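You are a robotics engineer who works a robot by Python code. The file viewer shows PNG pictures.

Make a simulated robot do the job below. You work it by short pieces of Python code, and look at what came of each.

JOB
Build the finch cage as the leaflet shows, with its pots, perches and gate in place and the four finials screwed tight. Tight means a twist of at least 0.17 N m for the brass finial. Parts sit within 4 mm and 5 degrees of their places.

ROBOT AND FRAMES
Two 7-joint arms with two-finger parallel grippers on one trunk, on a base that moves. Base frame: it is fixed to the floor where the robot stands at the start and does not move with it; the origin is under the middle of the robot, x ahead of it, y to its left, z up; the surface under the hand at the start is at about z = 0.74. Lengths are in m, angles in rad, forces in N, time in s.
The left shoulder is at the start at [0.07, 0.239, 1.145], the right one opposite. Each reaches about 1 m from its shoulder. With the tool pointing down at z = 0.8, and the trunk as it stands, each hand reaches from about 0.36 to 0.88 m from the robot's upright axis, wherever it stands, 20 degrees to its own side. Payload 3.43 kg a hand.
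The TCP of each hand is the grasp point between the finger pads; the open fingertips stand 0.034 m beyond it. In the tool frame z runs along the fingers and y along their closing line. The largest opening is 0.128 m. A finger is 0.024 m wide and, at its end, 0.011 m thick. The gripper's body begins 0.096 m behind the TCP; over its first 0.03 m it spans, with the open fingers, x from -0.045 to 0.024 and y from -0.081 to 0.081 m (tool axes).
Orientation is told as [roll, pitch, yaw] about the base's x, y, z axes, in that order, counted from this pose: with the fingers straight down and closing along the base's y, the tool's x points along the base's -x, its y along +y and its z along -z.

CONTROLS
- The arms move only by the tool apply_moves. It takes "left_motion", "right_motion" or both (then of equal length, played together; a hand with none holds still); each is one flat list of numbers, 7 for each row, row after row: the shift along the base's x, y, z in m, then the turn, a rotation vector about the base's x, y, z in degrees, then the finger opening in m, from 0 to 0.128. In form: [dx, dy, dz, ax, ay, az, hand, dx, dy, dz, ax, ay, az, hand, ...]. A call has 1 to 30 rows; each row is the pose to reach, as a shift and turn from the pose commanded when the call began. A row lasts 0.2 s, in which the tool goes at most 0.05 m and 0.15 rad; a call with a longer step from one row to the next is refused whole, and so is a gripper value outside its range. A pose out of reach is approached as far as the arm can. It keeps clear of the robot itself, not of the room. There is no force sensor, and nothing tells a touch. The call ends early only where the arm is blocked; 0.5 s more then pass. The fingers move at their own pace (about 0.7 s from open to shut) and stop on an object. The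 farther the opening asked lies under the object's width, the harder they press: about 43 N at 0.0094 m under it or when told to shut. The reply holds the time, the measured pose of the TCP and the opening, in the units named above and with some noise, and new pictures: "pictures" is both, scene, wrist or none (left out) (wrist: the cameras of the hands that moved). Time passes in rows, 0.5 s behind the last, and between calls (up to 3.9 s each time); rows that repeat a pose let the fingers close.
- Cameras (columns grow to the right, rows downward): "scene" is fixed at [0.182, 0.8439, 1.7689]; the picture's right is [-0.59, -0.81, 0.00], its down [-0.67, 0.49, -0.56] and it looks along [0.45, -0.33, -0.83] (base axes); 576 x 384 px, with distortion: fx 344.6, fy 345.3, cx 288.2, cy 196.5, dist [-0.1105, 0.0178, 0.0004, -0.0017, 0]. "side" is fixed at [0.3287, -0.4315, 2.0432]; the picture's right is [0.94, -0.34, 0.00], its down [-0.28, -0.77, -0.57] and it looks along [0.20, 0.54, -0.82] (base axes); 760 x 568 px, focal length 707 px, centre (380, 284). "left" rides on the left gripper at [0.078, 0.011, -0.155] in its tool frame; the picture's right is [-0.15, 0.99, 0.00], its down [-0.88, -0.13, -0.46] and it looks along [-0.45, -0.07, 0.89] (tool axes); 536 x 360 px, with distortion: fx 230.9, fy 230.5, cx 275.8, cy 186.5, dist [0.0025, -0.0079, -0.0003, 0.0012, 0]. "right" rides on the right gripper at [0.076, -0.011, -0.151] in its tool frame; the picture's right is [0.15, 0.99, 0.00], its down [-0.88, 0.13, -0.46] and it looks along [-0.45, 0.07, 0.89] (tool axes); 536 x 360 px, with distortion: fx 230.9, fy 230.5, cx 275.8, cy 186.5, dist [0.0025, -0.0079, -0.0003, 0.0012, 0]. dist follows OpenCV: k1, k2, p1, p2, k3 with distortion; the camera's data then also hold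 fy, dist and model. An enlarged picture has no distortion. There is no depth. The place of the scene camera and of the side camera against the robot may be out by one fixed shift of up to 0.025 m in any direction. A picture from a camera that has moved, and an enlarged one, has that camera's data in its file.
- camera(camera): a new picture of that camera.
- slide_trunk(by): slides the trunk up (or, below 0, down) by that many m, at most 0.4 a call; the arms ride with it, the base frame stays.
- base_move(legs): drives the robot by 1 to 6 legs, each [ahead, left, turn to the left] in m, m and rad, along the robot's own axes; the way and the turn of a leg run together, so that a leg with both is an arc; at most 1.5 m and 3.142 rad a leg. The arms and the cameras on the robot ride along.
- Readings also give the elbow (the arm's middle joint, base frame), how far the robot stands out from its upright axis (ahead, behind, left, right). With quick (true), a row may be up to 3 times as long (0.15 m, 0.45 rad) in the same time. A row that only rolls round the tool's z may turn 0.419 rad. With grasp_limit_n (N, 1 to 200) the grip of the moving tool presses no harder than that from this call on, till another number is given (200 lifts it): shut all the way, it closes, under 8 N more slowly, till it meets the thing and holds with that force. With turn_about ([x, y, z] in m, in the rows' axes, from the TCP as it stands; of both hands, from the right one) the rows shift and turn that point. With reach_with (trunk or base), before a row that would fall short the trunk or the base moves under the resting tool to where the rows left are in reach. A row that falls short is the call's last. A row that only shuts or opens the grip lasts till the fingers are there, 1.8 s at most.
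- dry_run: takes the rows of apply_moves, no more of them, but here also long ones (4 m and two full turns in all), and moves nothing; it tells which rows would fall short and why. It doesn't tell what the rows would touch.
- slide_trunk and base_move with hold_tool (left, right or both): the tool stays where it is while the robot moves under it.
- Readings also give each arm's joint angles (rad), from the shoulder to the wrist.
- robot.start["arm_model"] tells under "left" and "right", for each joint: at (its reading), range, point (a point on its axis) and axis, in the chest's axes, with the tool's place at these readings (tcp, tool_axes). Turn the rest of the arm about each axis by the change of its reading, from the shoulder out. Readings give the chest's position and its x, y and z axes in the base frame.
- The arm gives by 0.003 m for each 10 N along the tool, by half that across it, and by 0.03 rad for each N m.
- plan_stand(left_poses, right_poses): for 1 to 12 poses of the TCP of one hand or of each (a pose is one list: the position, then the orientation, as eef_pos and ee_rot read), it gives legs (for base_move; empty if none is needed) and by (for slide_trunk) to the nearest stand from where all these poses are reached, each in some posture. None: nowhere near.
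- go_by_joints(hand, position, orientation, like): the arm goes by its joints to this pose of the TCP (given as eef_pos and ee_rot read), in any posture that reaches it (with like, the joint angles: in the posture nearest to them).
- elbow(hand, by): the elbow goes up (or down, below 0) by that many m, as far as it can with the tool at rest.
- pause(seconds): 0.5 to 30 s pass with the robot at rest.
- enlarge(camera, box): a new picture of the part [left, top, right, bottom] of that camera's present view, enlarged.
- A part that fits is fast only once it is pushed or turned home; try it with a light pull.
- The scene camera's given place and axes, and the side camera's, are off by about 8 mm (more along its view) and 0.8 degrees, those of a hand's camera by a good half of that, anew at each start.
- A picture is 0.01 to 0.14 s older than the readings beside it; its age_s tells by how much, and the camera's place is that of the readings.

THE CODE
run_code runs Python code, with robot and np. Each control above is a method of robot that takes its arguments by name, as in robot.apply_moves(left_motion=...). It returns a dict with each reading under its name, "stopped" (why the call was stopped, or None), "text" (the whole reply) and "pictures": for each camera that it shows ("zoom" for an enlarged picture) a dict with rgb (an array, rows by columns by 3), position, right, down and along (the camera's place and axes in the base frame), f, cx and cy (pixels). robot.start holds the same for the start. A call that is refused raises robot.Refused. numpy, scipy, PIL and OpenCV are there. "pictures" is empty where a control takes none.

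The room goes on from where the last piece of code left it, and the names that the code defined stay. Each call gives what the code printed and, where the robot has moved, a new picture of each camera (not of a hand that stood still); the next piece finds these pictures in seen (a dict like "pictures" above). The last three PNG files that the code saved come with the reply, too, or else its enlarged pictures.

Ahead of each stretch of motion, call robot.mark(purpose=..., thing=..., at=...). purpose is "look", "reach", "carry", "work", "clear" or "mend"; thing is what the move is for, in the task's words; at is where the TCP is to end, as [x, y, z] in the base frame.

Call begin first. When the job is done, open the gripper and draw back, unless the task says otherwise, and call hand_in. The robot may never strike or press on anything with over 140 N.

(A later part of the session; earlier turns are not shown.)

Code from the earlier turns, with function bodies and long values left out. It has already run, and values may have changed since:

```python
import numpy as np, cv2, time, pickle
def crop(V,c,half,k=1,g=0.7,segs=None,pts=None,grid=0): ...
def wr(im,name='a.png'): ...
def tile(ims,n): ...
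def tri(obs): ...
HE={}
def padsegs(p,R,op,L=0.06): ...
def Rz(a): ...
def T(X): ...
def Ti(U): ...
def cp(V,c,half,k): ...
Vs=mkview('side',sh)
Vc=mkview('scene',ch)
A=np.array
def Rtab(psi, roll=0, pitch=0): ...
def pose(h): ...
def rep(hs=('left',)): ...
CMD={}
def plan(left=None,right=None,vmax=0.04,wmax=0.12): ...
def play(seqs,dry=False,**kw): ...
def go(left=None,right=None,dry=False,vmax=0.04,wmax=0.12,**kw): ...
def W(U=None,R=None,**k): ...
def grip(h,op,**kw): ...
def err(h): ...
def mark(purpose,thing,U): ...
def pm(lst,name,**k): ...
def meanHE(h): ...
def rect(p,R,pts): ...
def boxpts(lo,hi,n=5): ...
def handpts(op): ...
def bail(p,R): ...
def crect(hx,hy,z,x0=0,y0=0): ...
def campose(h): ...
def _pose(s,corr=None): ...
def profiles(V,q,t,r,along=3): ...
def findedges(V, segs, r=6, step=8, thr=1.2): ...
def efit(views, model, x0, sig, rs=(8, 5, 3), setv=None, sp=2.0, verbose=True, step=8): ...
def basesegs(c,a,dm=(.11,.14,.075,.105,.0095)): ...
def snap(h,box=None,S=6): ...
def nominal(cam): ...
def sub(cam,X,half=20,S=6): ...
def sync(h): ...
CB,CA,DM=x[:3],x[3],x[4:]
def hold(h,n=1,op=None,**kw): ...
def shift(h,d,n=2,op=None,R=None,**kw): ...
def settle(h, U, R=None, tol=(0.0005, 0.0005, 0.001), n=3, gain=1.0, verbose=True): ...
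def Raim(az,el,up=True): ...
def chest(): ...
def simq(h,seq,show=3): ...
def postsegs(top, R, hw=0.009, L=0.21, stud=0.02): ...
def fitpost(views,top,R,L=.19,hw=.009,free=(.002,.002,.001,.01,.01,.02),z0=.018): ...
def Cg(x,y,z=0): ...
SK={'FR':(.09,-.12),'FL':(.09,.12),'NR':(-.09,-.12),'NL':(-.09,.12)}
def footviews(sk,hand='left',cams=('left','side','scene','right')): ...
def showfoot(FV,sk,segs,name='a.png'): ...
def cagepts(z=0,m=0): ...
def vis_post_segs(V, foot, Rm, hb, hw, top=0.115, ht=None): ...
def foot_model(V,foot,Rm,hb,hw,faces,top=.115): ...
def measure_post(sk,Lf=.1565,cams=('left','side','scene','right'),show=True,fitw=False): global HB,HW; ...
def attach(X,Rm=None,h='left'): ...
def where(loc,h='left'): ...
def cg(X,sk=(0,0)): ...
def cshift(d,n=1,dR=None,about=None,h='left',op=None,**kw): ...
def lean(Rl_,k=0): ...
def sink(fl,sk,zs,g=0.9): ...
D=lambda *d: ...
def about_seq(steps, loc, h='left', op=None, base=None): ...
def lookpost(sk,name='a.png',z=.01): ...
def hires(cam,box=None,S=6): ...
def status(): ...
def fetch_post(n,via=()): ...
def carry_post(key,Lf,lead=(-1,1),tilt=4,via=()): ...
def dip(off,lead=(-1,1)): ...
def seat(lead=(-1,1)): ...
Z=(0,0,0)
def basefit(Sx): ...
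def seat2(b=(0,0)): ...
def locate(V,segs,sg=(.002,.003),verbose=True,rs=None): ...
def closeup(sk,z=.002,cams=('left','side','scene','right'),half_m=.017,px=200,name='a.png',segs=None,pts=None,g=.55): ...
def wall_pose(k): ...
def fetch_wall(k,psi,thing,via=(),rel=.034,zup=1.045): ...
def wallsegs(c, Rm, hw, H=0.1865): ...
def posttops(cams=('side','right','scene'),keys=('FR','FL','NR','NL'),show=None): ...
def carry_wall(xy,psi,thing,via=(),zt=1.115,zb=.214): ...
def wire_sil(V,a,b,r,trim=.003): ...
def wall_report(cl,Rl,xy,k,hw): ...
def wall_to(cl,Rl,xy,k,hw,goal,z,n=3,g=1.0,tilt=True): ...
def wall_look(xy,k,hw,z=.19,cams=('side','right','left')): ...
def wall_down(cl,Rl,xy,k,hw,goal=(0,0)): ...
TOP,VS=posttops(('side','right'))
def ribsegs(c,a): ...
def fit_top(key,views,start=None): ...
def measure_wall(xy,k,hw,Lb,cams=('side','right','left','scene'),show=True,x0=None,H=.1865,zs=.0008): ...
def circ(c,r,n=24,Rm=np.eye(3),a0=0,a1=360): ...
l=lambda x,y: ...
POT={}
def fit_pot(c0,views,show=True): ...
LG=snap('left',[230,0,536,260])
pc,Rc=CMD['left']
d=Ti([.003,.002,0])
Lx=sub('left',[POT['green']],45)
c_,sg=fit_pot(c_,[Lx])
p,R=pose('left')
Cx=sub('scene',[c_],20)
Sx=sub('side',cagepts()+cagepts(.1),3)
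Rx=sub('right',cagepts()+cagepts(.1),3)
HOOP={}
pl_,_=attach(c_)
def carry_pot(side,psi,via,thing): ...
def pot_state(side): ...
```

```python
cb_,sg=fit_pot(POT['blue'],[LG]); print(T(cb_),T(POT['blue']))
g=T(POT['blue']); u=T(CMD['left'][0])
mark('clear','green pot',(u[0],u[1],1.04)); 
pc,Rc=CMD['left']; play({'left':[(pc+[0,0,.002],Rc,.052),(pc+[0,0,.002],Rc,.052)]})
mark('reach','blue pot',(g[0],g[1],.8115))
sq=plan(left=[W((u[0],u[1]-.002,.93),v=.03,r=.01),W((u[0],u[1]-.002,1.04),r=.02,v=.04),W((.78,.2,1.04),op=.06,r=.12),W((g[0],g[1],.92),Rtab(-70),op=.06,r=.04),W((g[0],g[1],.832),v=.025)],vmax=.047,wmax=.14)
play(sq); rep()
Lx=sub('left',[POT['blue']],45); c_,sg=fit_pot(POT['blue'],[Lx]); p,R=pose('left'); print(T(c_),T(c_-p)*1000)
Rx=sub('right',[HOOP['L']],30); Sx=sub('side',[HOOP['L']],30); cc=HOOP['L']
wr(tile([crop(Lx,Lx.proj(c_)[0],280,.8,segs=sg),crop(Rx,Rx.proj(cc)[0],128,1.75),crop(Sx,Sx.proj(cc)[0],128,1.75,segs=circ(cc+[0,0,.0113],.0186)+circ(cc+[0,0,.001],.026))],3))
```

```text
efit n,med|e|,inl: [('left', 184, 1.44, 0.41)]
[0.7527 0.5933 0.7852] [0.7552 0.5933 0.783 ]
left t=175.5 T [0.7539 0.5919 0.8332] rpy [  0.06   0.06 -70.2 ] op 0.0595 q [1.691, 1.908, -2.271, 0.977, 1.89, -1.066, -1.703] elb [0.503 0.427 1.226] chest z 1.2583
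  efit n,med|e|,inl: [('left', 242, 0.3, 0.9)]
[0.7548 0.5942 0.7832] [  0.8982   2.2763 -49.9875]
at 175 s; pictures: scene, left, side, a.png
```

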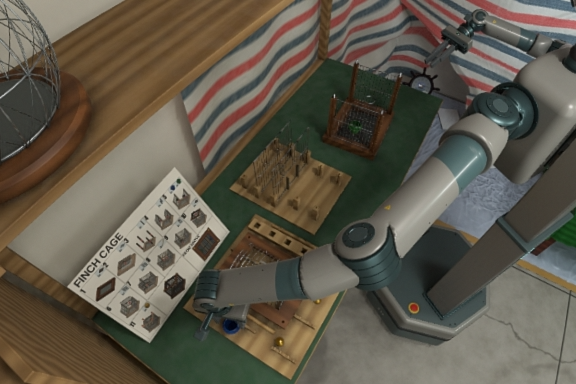

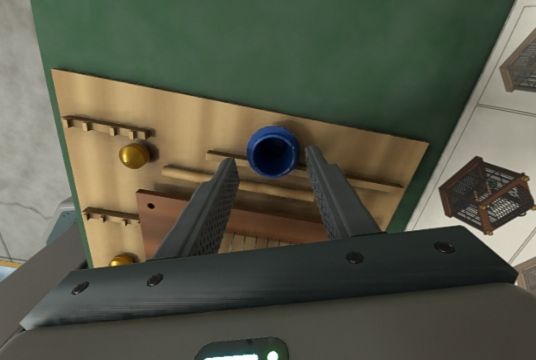

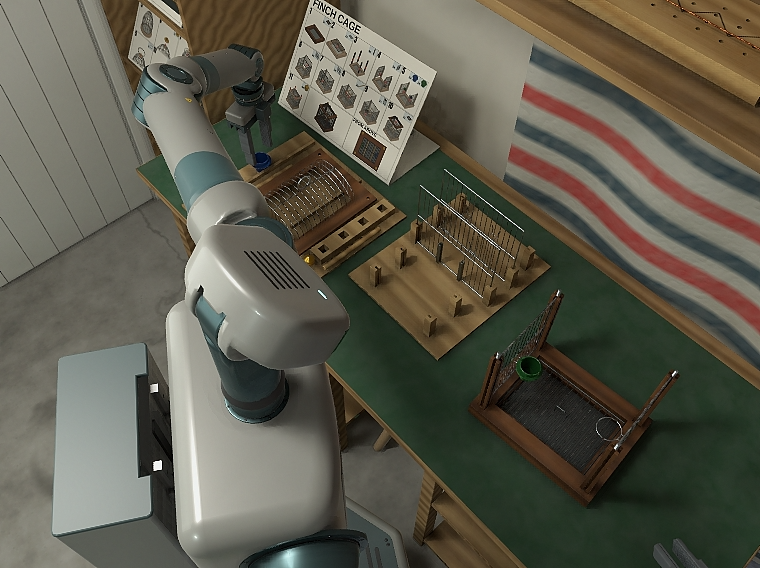

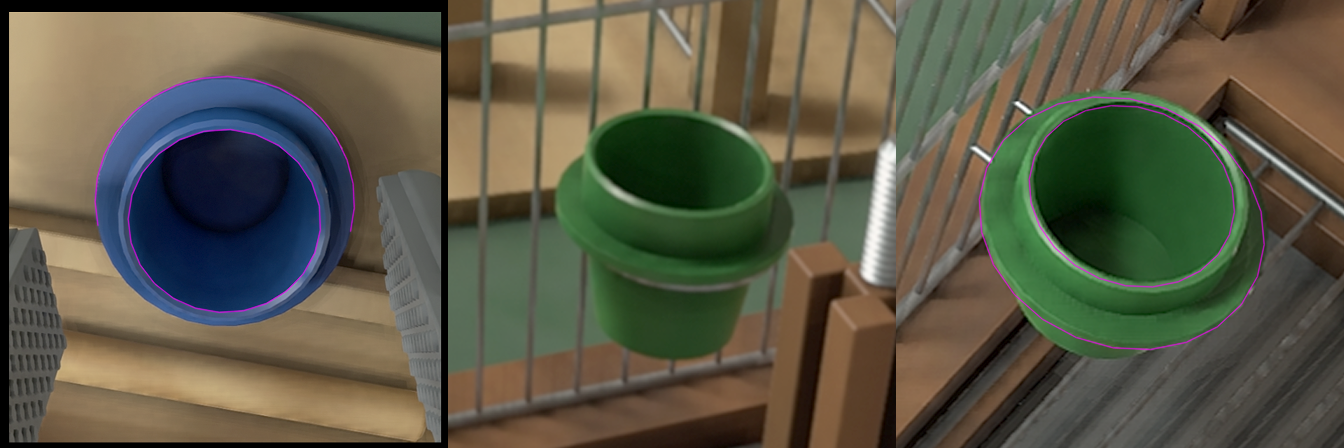

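```python
LB=snap('left',[40,60,460,270])
pc,Rc=CMD['left']; d=Ti([.0009,.0022,0])
play({'left':[(pc+d*.7+[0,0,-.007],Rc,.056),(pc+d+[0,0,-.016],Rc,.054),(pc+d+[0,0,-.0222],Rc,.052)]}); rep()
Lx=sub('left',[POT['blue']],45); c_,sg=fit_pot(c_,[Lx]); p,R=pose('left'); e=T(c_-p)*1000; print(T(c_),e)
if abs(e[2]+28)<1.6 and np.abs(e[:2]).max()<2.5:
    grip('left',0,grasp_limit_n=18); rep()
    Lx=sub('left',[POT['blue']],45); c_,sg=fit_pot(c_,[Lx]); pl_,_=attach(c_); print(pl_)
    carry_pot('R',-85.45,[W((.77,.36,1.05),r=.06),W((.78,.05,1.075),r=.08)],'blue pot')
    o=pot_state('R')
```

```text
left t=176.5 T [0.7539 0.5938 0.8109] rpy [ -0.06   0.06 -70.08] op 0.0512 q [1.787, 1.881, -2.416, 0.915, 1.943, -1.033, -1.747] elb [0.511 0.423 1.213] chest z 1.2583
  efit n,med|e|,inl: [('left', 256, 0.33, 0.83)]
[0.7554 0.5934 0.7823] [  1.4324  -0.4478 -28.5761]
left t=177.5 T [0.754 0.594 0.811] rpy [ -0.11   0.06 -70.08] op 0.0386 q [1.791, 1.88, -2.421, 0.909, 1.944, -1.037, -1.749] elb [0.512 0.421 1.21 ] chest z 1.2583
  efit n,med|e|,inl: [('left', 234, 0.33, 0.83)]
[-0.0004 -0.0001  0.0283]
left t=185.8 T [ 0.7922 -0.4209  0.9099] rpy [  0.17  -0.06 -85.67] op 0.0383 q [1.33, 0.372, -1.499, 1.569, 1.34, -1.55, 0.215] elb [ 0.804 -0.078  1.161] chest z 1.2578
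pot - hoop (cage mm) [-1.72  5.29 46.93] [-1.83  0.18  0.93]
at 186 s; pictures: scene, left, side, a.png
```

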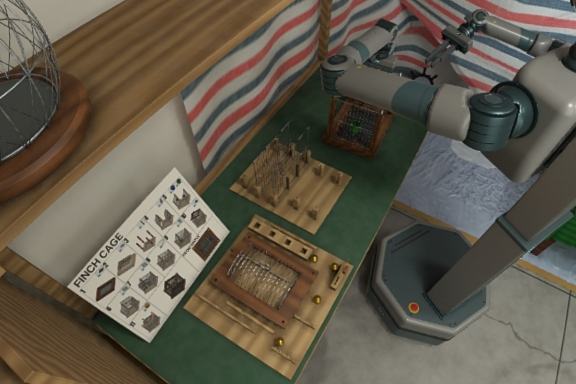

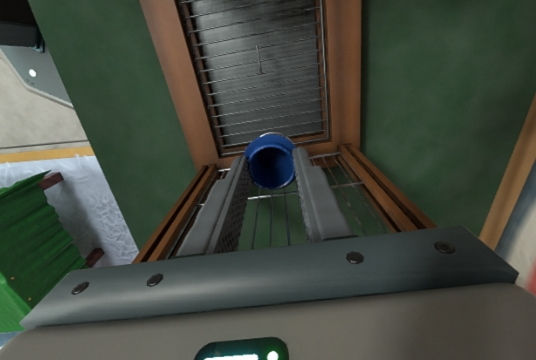

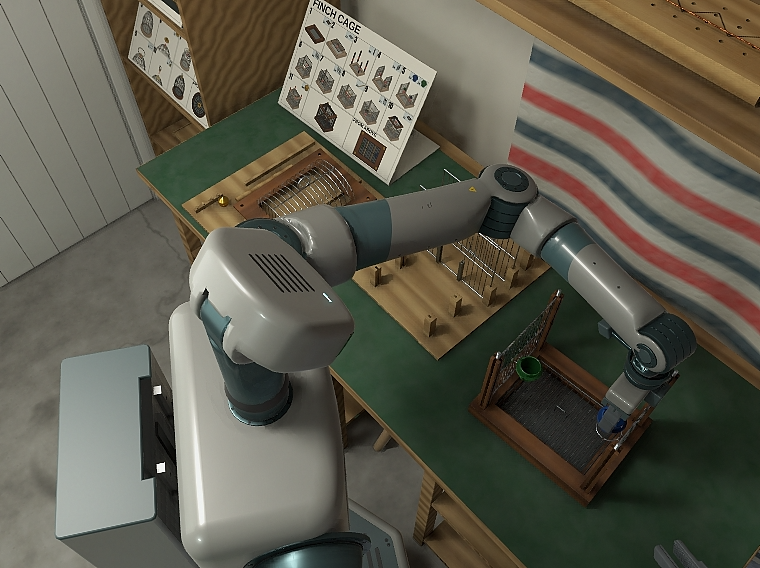

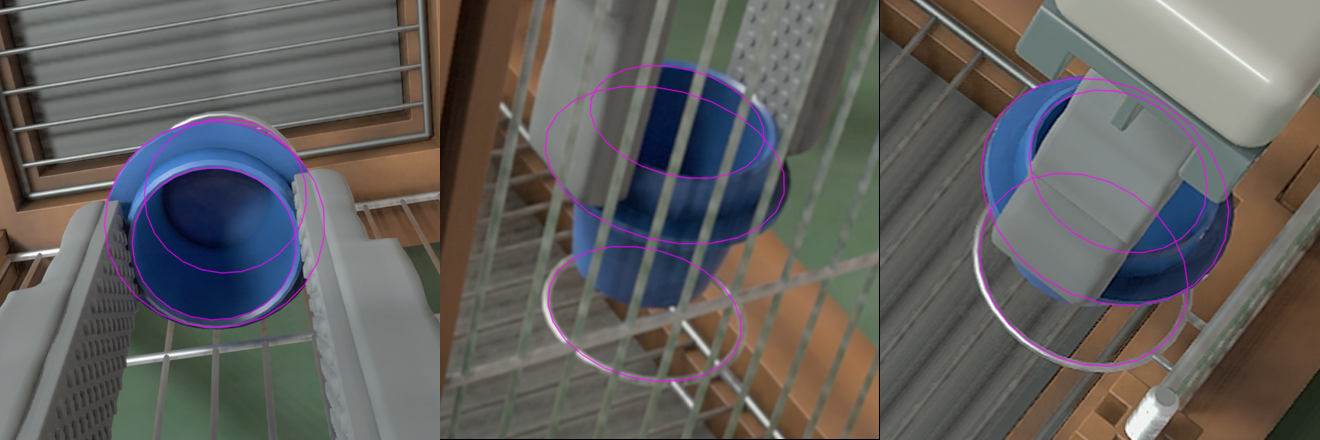

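```python
play(about_seq([((1.3,-1.8,-6),Z),((1.6,-2.8,-14),Z),((1.6,-4.2,-23),Z),((1.6,-4.6,-31),Z),((1.6,-4.6,-35.5),Z)],pl_)); o=pot_state('R')
```

```text
pot - hoop (cage mm) [-1.57 -0.16 13.23] [-3.2  -0.79  2.73]
at 187 s; pictures: scene, left, side, a.png
```

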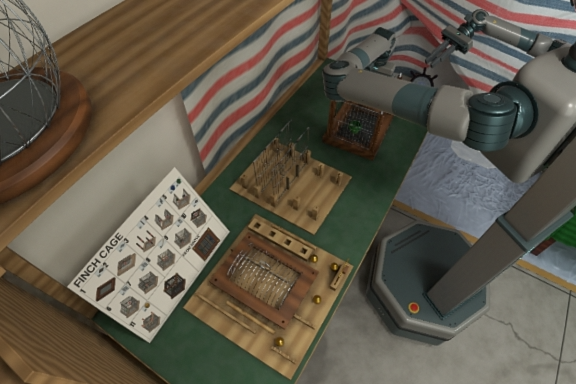

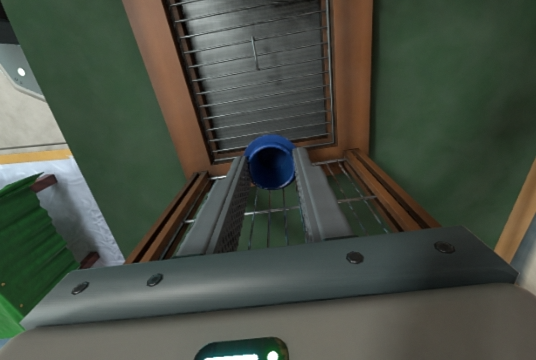

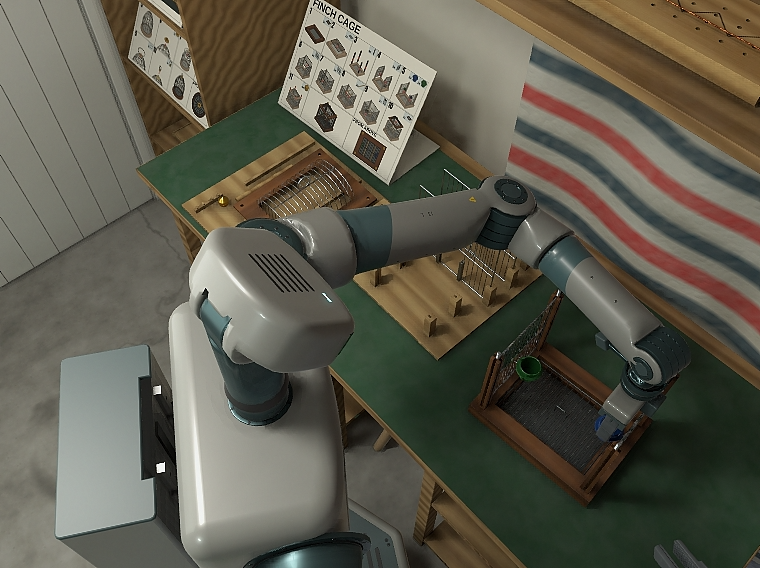

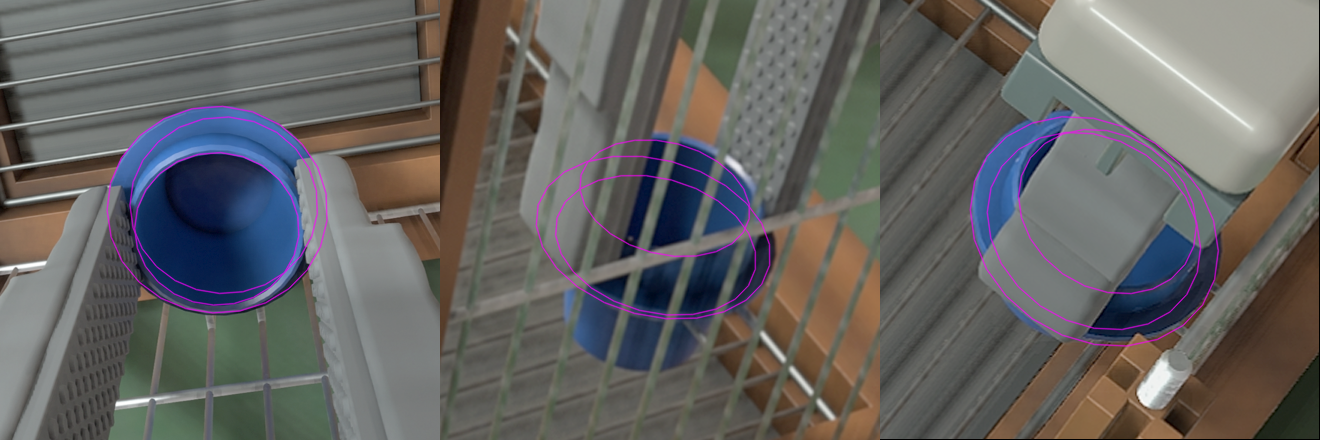

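```python
P=[T(Vc.onplane(*(A(p)/1.8),Ti([1.203,0,0]),Ti([1,0,0]))) for p in ((190,148),(455,3))]; z=np.mean([p[2] for p in P]); uf=T(Vs.onz(*(A((988,552))/1.3),z))[0]
print('shelf top',z,'front',uf,'underside',[T(Vs.onplane(*(A(p)/1.3),Ti([uf,0,0]),Ti([1,0,0])))[2] for p in ((0,18),(988,610))])
def fetch_wall(k,psi,thing,via=(),rel=.034,zup=1.045,du=(0,0)):
    c,yw=wall_pose(k); u=T(CMD['left'][0]); zg=c[2]-.070
    mark('clear',thing[0],(u[0],u[1],zup)); pc,Rc=CMD['left']; play({'left':[(pc+[0,0,.0015],Rc,rel)]*2},grasp_limit_n=200)
    mark('reach',thing[1],(c[0],c[1],zg))
    go(left=[W((u[0]+du[0],u[1]+du[1],u[2]+.04),v=.03,r=.01),W((u[0]+du[0],u[1]+du[1],zup),r=.02,v=.04),*via,W((c[0],c[1],1.02),Rtab(psi+yw),op=.028,r=.02),W((c[0],c[1],zg),op=.024,v=.035)],vmax=.045,wmax=.145); rep()
    e=A([c[0],c[1],zg])-T(pose('left')[0]); pc,Rc=CMD['left']; pn=pc+Ti(e*[.9,.8,.5])
    play({'left':[(pn,Rc,.02),(pn,Rc,.012),(pn,Rc,0),(pn,Rc,0)]}); rep()
fetch_wall(4,90,('blue pot','back wall'),via=[W((.86,-.18,1.04),Rtab(0),r=.08)],rel=.052,zup=1.04,du=(0,.002))
Rx=sub('right',cagepts()+cagepts(.215),3); locate(Rx,basesegs(CB,CA,DM)); Sx=sub('side',cagepts()+cagepts(.215),3); basefit(Sx)
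for k_ in ('FR','NR'): fit_top(k_,[Sx,Rx])
for k_ in ('FL','NL'): fit_top(k_,[Sx])
cc=HOOP['R']; ims=[crop(Rx,Rx.proj(cc)[0],170,1.15),crop(Sx,Sx.proj(cc)[0],128,1.52,segs=circ(cc+[0,0,.0113],.0186)+circ(cc+[0,0,.001],.026))]
for k_ in SK: ims.append(crop(Sx,Sx.proj(TOP[k_][0]-[0,0,.018])[0],50,3.9,segs=ribsegs(TOP[k_][0]-[0,0,.018],CA)))
wr(tile(ims,3))
```

```text
shelf top 1.4288396553947473 front 0.8922703930822329 underside [np.float64(1.4017347128429132), np.float64(1.4081428553625435)]
left t=196.3 T [0.9505 0.0564 0.8671] rpy [ 0.34 -0.06 89.54] op 0.0242 q [1.075, 1.271, -1.349, 1.625, 1.414, -1.33, 2.44] elb [0.719 0.286 1.194] chest z 1.2603
left t=197.4 T [0.9518 0.0549 0.8651] rpy [-0.06  0.29 89.48] op 0.0023 q [1.07, 1.271, -1.347, 1.621, 1.41, -1.316, 2.436] elb [0.715 0.287 1.19 ] chest z 1.2603
  efit n,med|e|,inl: [('right', 403, 0.37, 0.84)]
  efit n,med|e|,inl: [('side', 516, 0.14, 0.83)]
base moved [-0.02 -0.04  0.  ] -0.01
FR [  0.7   -0.53 189.72] -0.1 sd [0.16 0.17 0.14]
NR [  0.48  -0.16 189.71] -0.7 sd [0.1  0.12 0.12]
FL [  0.2   -0.27 190.  ] -0.1 sd [0.22 0.21 0.3 ]
NL [  0.29  -0.05 190.  ] 0.0 sd [0.17 0.19 0.3 ]
at 197 s; pictures: scene, left, side, a.png
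```

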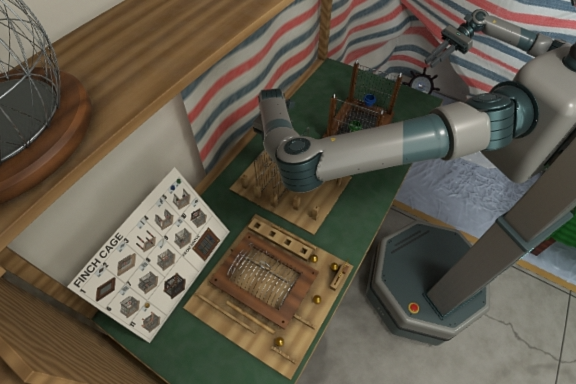

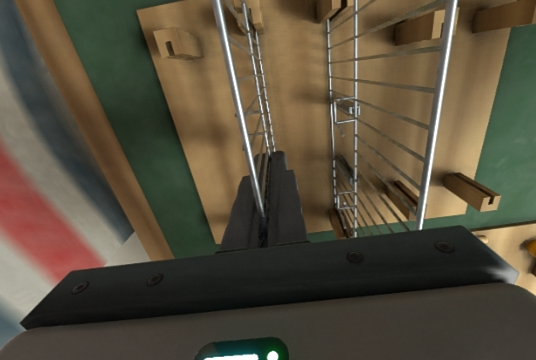

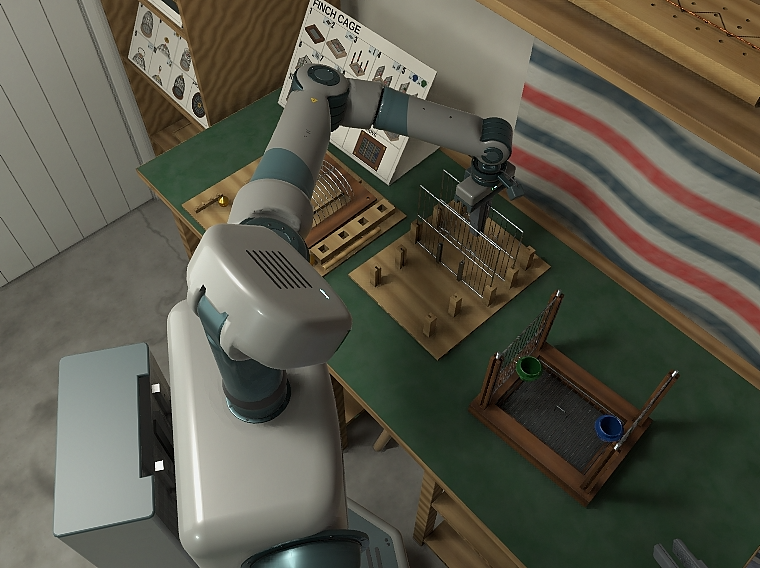

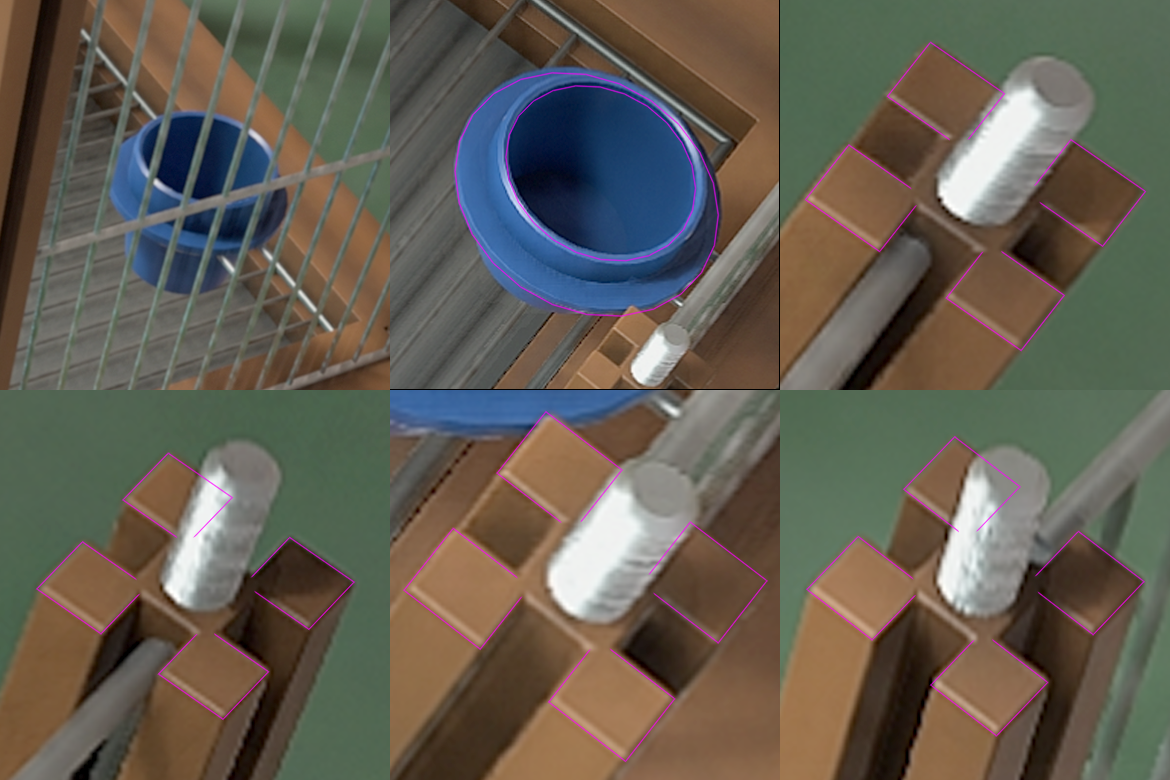

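```python
xy=(.09,0); Lb=carry_wall(xy,-90,'back wall',via=[W((.87,-.12,1.109),Rtab(0),r=.06)],zt=1.109)
cl,Rl=measure_wall(xy,1,.1135,Lb,cams=('side','right','left'))
```

```text
left t=204.8 T [ 0.8731 -0.3298  1.1025] rpy [  0.    -0.11 -85.33] op 0.0023 q [1.59, 0.578, -1.374, 1.588, 1.587, -1.772, 0.044] elb [0.824 0.005 1.272] chest z 1.2584
  vs start [ 0.76 -0.57  0.23] [-0.35  0.05  0.14] sd [0.05 0.11 0.1 ] 1875
  t 204.8 bottom mid (cage mm) [ -1.77  -0.45 213.17] tilt [-0.46  0.08  0.26] err [-2.51  0.21 -1.06]
at 205 s; pictures: scene, left, side, a.png
```

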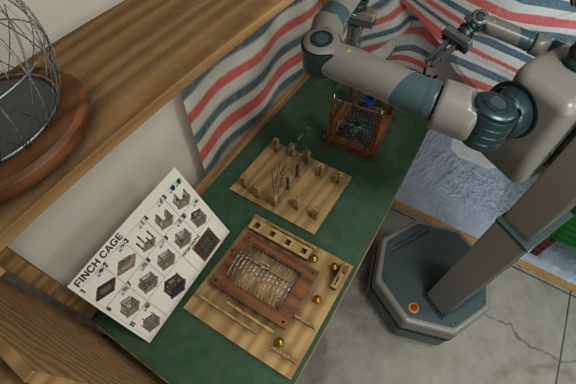

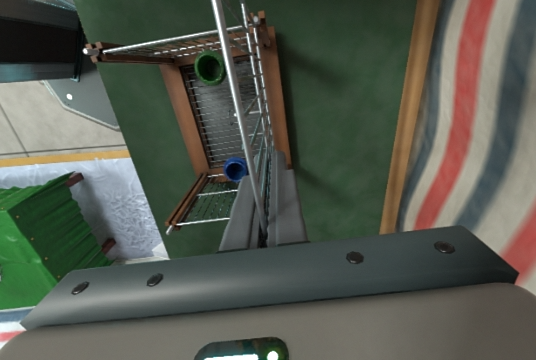

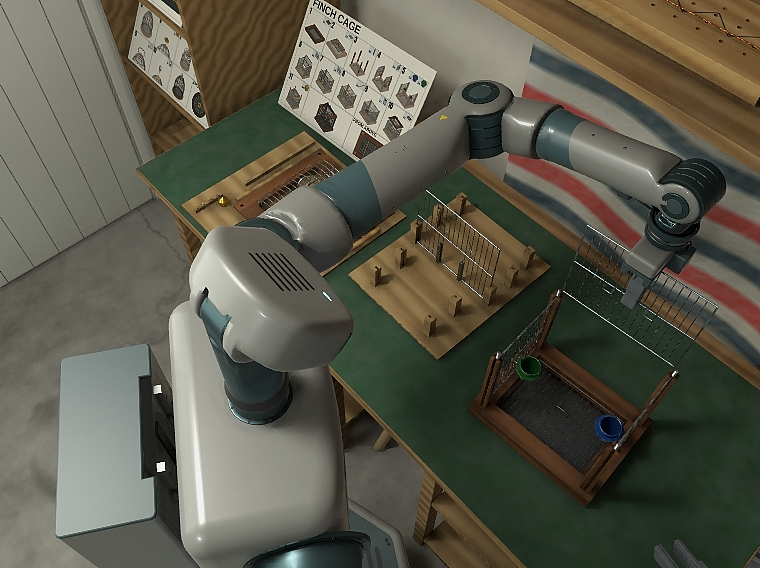

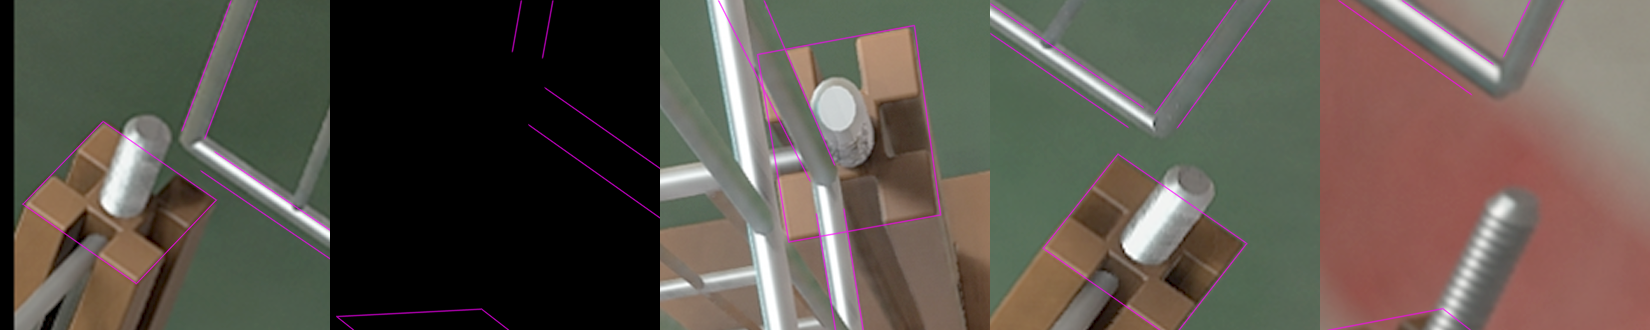

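```python
wall_to(cl,Rl,xy,1,.1135,(.5,-.3),195.5,4,tilt=False)
cl,Rl=measure_wall(xy,1,.1135,Lb,x0=(cl,Rl),cams=('side','right','left'))
```

```text
t 206.1 bottom mid (cage mm) [ -0.24  -2.3  197.78] tilt [-0.58  0.13  0.44] err [-2.99 -1.6   1.22]
  vs start [-0.19  0.45 -0.5 ] [ 0.06  0.   -0.15] sd [0.06 0.11 0.09] 1708
  t 206.1 bottom mid (cage mm) [ -0.4   -1.84 197.28] tilt [-0.52  0.13  0.28] err [-2.99 -1.6   1.22]
at 206 s; pictures: scene, left, side, a.png
```

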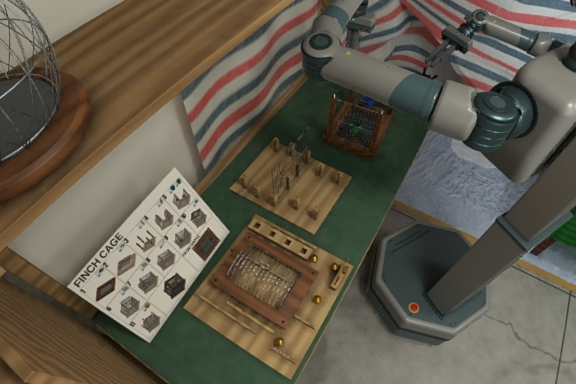

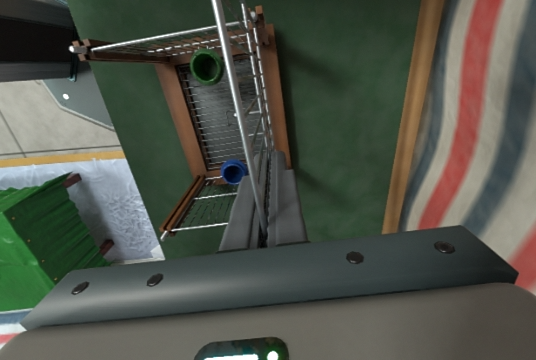

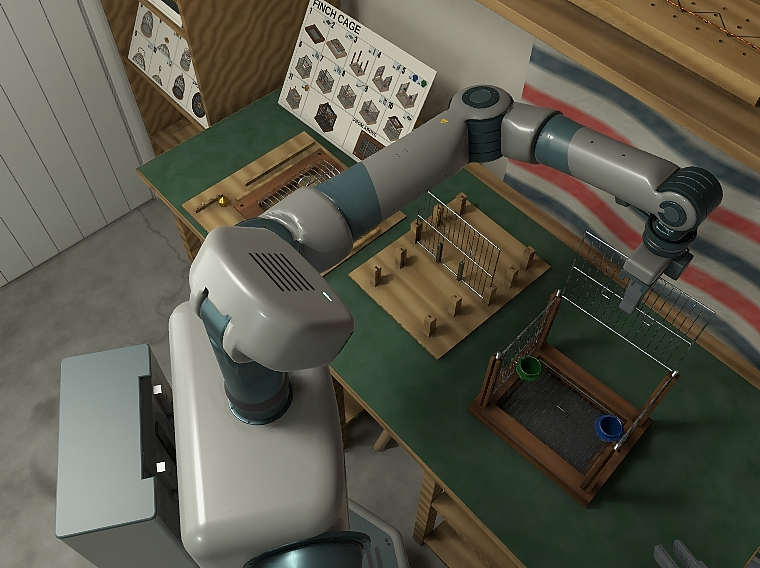

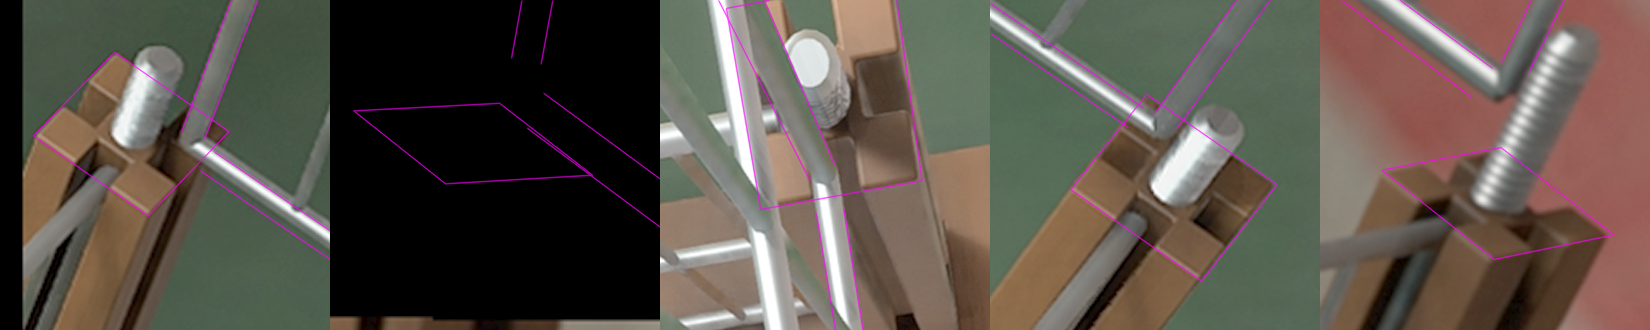

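```python
mark('work','back wall',(*T(Cg(*xy))[:2],CB[2]+.002+Lb))
r_=(0,0,-.15)
play(about_seq([((.8,1.2,-2),r_),((.8,1.2,-5),r_),((.8,1.2,-9),r_),((.8,1.2,-14),r_)],cl)); o,tl=wall_report(cl,Rl,xy,1,.1135)
wall_look(xy,1,.1135,cams=('side','left'))
```

```text
t 207.2 bottom mid (cage mm) [  0.35   0.2  185.08] tilt [-0.35  0.08 -0.35] err [-3.19 -1.12  3.02]
at 207 s; pictures: scene, left, side, a.png
```

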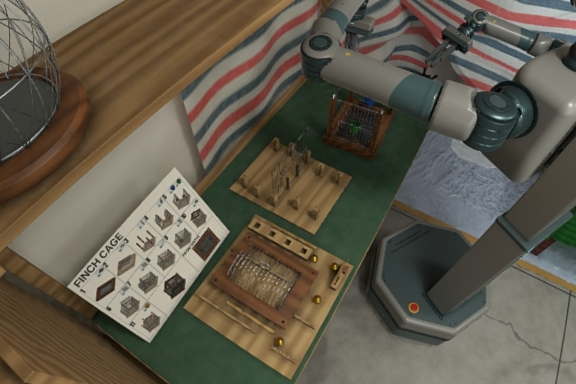

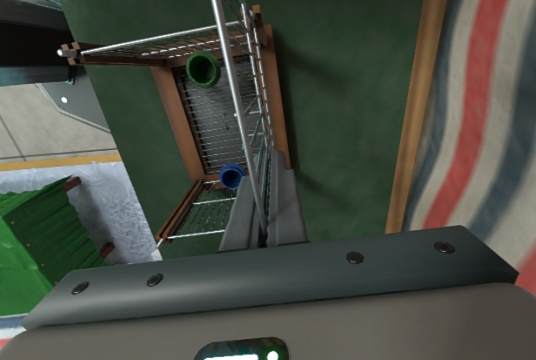

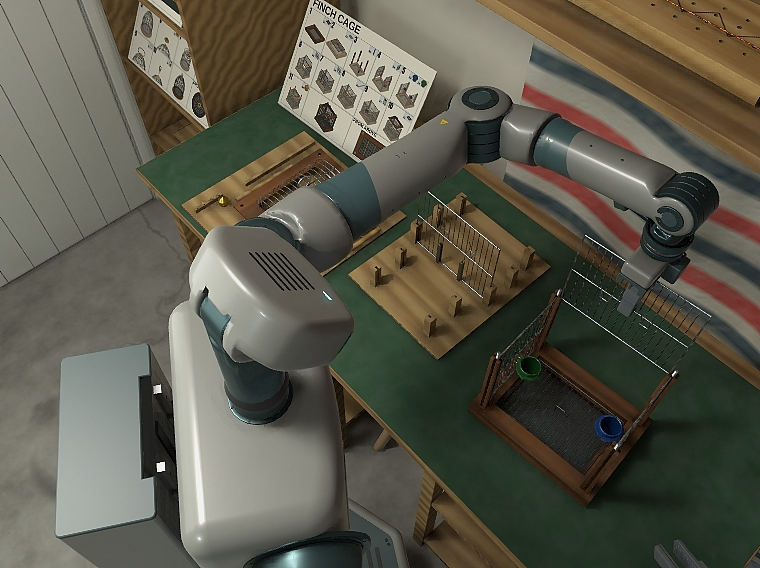

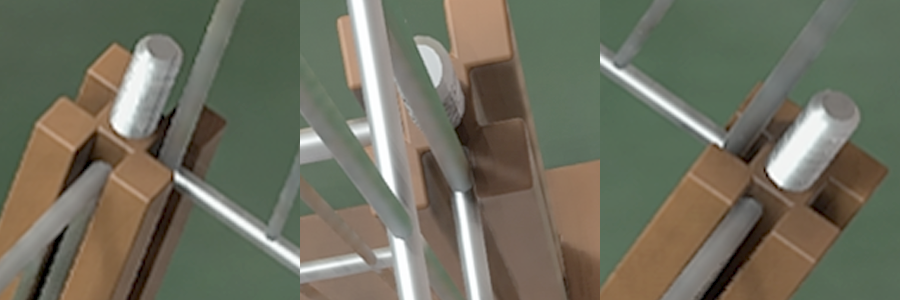

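```python
ok=wall_down(cl,Rl,xy,1,.1135,(.3,-.3))
if ok:
    fetch_wall(3,-90,('back wall','front wall'),rel=.02,zup=1.04)
    Sx=sub('side',cagepts()+cagepts(.215),3); Rx=sub('right',cagepts()+cagepts(.215),3); locate(Rx,basesegs(CB,CA,DM))
    fit_top('NR',[Sx,Rx]); fit_top('NL',[Sx])
    wr(crop(Sx,Sx.proj(Cg(0,0,.1))[0],(620,560),.8,segs=wallsegs(Cg(.09,0,.0015),Rz(CA+np.pi/2),.1135)),'b.png')
    xy=(-.09,0); Lb=carry_wall(xy,-90,'front wall',via=[W((.77,-.1,1.112),r=.1)],zt=1.112)
    cl,Rl=measure_wall(xy,1,.1135,Lb,cams=('side','right','left'))
```

```text
t 209.5 bottom mid (cage mm) [-0.68  0.81 97.68] tilt [-0.12 -0.09 -0.  ] err [-4.62 -0.29  0.7 ]
  t 211.0 bottom mid (cage mm) [ 0.39  0.94 13.38] tilt [-0.12 -0.09 -0.  ] err [-4.2   0.54  2.08]
  t 211.8 bottom mid (cage mm) [ 0.52 -0.57  1.48] tilt [-0.   -0.09 -0.  ] err [-3.94 -0.45  4.06]
left t=217.3 T [0.8739 0.0594 0.8666] rpy [ -0.17   0.23 -90.48] op 0.0248 q [1.136, 1.388, -1.508, 1.897, 1.374, -1.253, -0.52] elb [0.689 0.321 1.216] chest z 1.2608
left t=218.7 T [0.8797 0.0556 0.865 ] rpy [  0.23   0.06 -90.48] op 0.0026 q [1.136, 1.377, -1.506, 1.885, 1.367, -1.251, -0.52] elb [0.692 0.315 1.217] chest z 1.2608
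  efit n,med|e|,inl: [('right', 390, 0.37, 0.83)]
NR [  0.47  -0.09 189.68] -0.7 sd [0.1  0.12 0.12]
NL [  0.29  -0.05 190.  ] 0.0 sd [0.17 0.19 0.3 ]
left t=223.6 T [ 0.6904 -0.3463  1.1036] rpy [  0.     0.23 -85.73] op 0.0026 q [1.627, 0.482, -1.388, 2.025, 1.707, -1.738, 0.583] elb [ 0.818 -0.038  1.281] chest z 1.2546
  vs start [ 1.25  0.13 -0.59] [-0.12 -0.03 -0.24] sd [0.05 0.12 0.12] 1549
  t 223.6 bottom mid (cage mm) [ -4.59  -1.08 213.55] tilt [ 0.11 -0.03 -0.52] err [-5.71 -2.04  0.14]
at 224 s; pictures: scene, left, side, b.png, a.png
```

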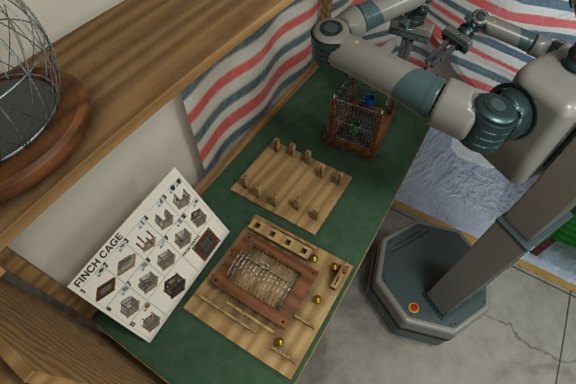

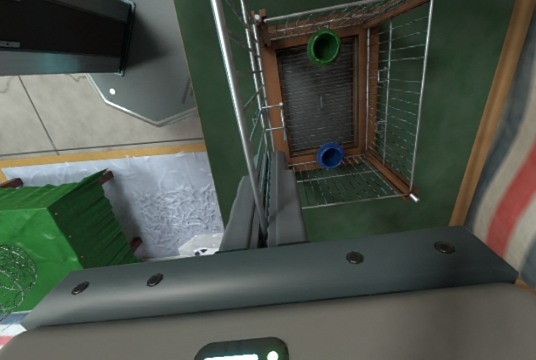

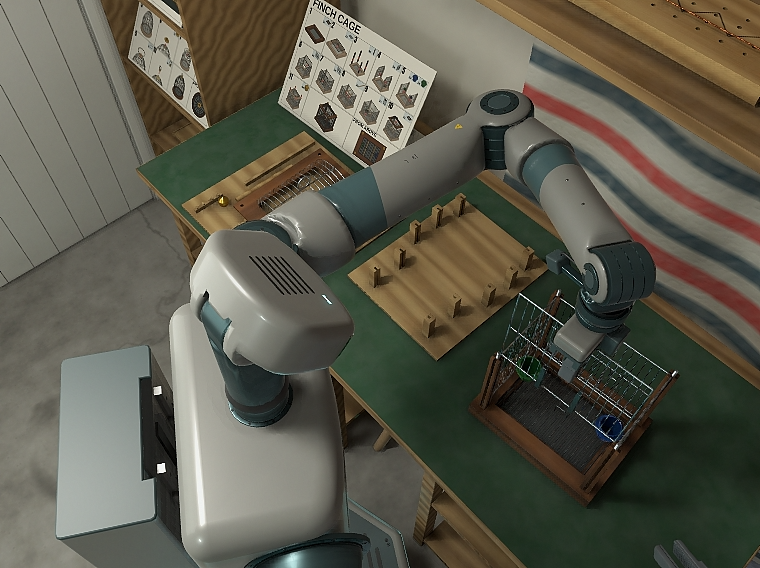

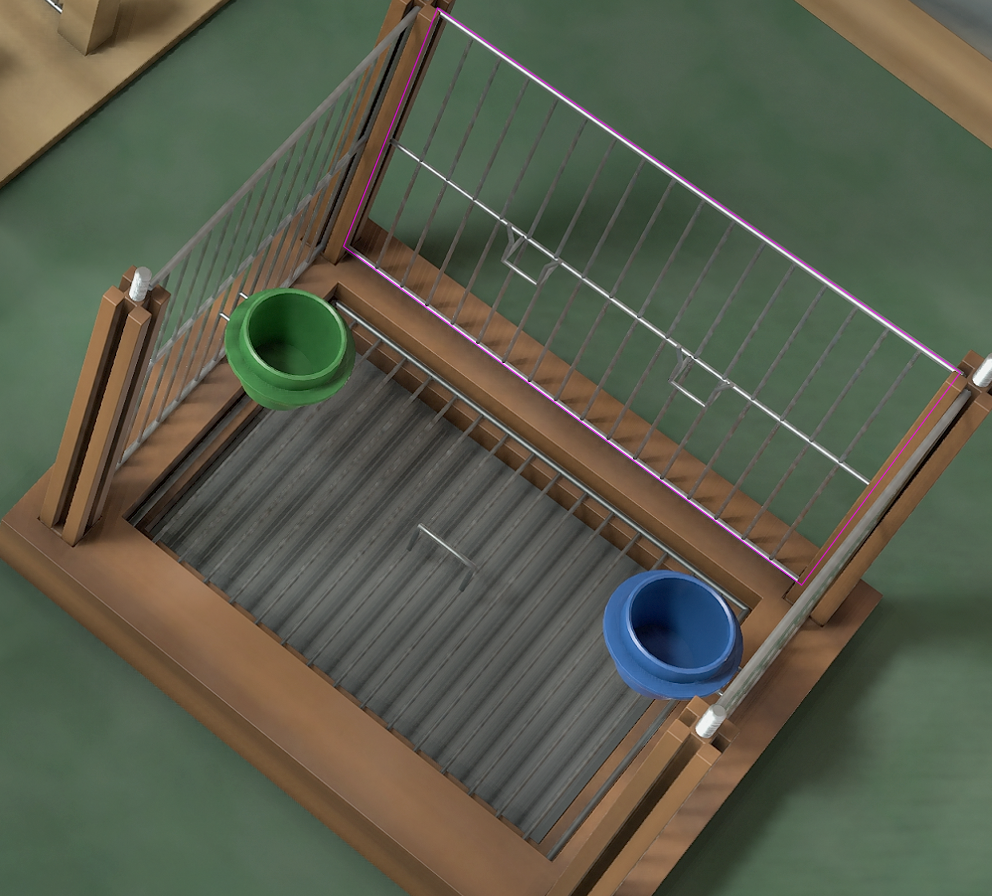

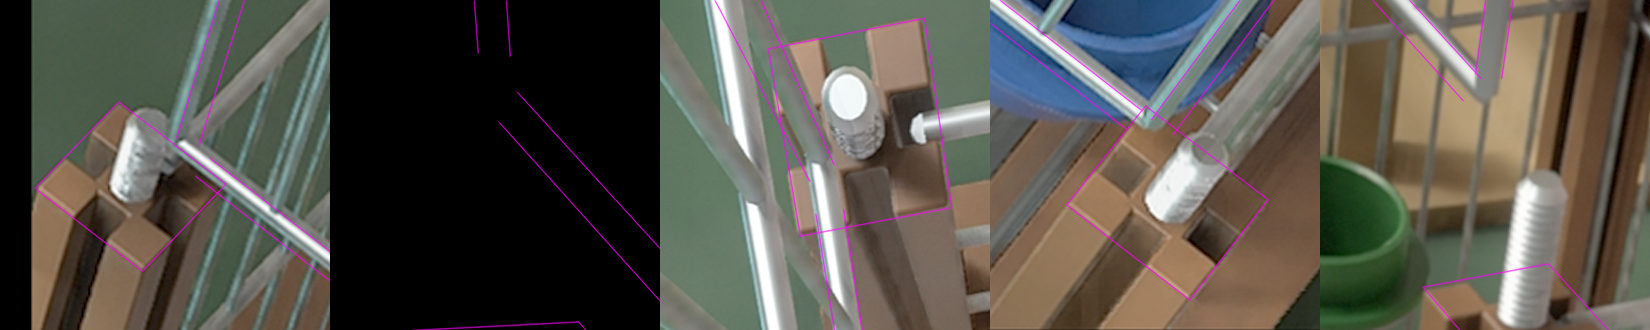

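```python
r_=(0,0,.35)
play(about_seq([((3,0,-.5),r_),((5,.4,-3),r_),((5,.4,-8),r_),((5,.4,-14),r_),((5,.4,-19),r_)],cl)); o,tl=wall_report(cl,Rl,xy,1,.1135)
def corner_views(cl,Rl,hw,spec,half_m=.016,px=200):
    p,R=pose('left'); c=p+R@cl; Rw=R@Rl; ims=[]; maps=[]
    for j,(s,cam) in enumerate(spec):
        cc=c+Rw@[s*(hw+.002),0,-.004]; V=snap('left',[150,0,420,190]) if cam=='left' else sub(cam,[cc]+(cagepts() if cam=='right' else []),20)
        if cam in HE: locate(V,basesegs(CB,CA,DM),verbose=False)
        kk=np.linalg.norm(cc-V.pose()[0])/V.f; half=half_m/kk; q=V.proj(cc)[0]
        ims.append(crop(V,q,half,px/half,pts=[c+Rw@[s*hw,0,0]],g=.7)); f=cp(V,q,half,px/half); maps.append(lambda x,y,f=f,j=j:f(x-2*px*j,y))
    wr(tile(ims,len(ims))); return maps
mp=corner_views(cl,Rl,.1135,[(1,'side'),(1,'left'),(-1,'side'),(-1,'right')])
```

```text
t 225.1 bottom mid (cage mm) [  2.08   0.61 193.85] tilt [ 0.23 -0.03 -0.12] err [-4.13 -0.86 -0.56]
at 225 s; pictures: scene, left, side, a.png
```

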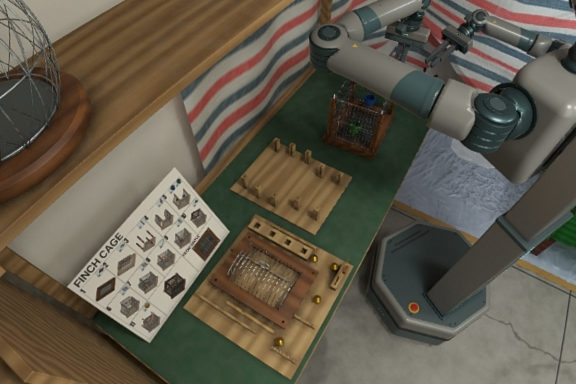

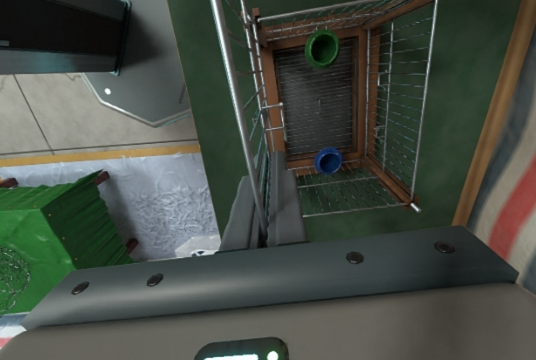

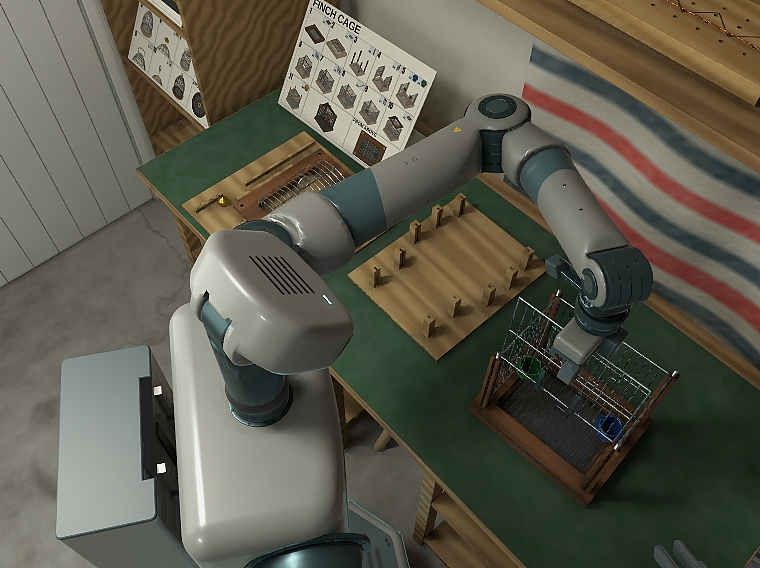

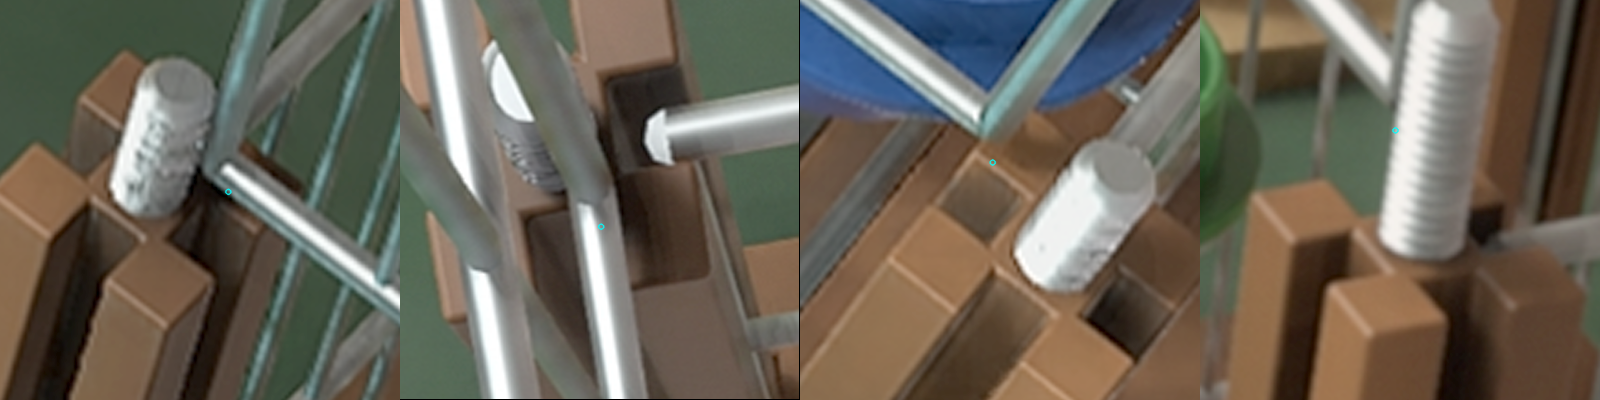

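```python
XL,e1=tri([mp[0](220,168),mp[1](594,190)]); XR,e2=tri([mp[2](987,126),mp[3](1405,100)])
print((cg(XL,(-.09,.1135))*1000).round(2),e1,(cg(XR,(-.09,-.1135))*1000).round(2),e2)
```

```text
[  2.39   2.03 196.43] [0.19, 0.19] [  3.52   2.41 194.29] [0.01, 0.01]
at 225 s; pictures: none, as the robot has not moved
```

```python
def wall_from_corners(XL,XR,Rl):
    p,R=pose('left'); c=(XL+XR)/2; x=(XL-XR)/np.linalg.norm(XL-XR); Rw=R@Rl; x[2]=(x[2]+Rw[2,0])/2; x/=np.linalg.norm(x); z=Rw[:,2]-(Rw[:,2]@x)*x; z/=np.linalg.norm(z); return attach(c,np.stack([x,np.cross(z,x),z],1))
cl,Rl=wall_from_corners(XL,XR,Rl)
play(about_seq([((-2,-1.8,-1.5),Z)],cl)); o,tl=wall_report(cl,Rl,xy,1,.1135)
mp=corner_views(cl,Rl,.1135,[(1,'side'),(1,'left'),(-1,'side'),(-1,'right')])
```

```text
t 225.7 bottom mid (cage mm) [  2.55   1.42 195.76] tilt [ 0.38 -0.03  0.29] err [-2.62  0.26  1.34]
at 226 s; pictures: scene, side, a.png
```

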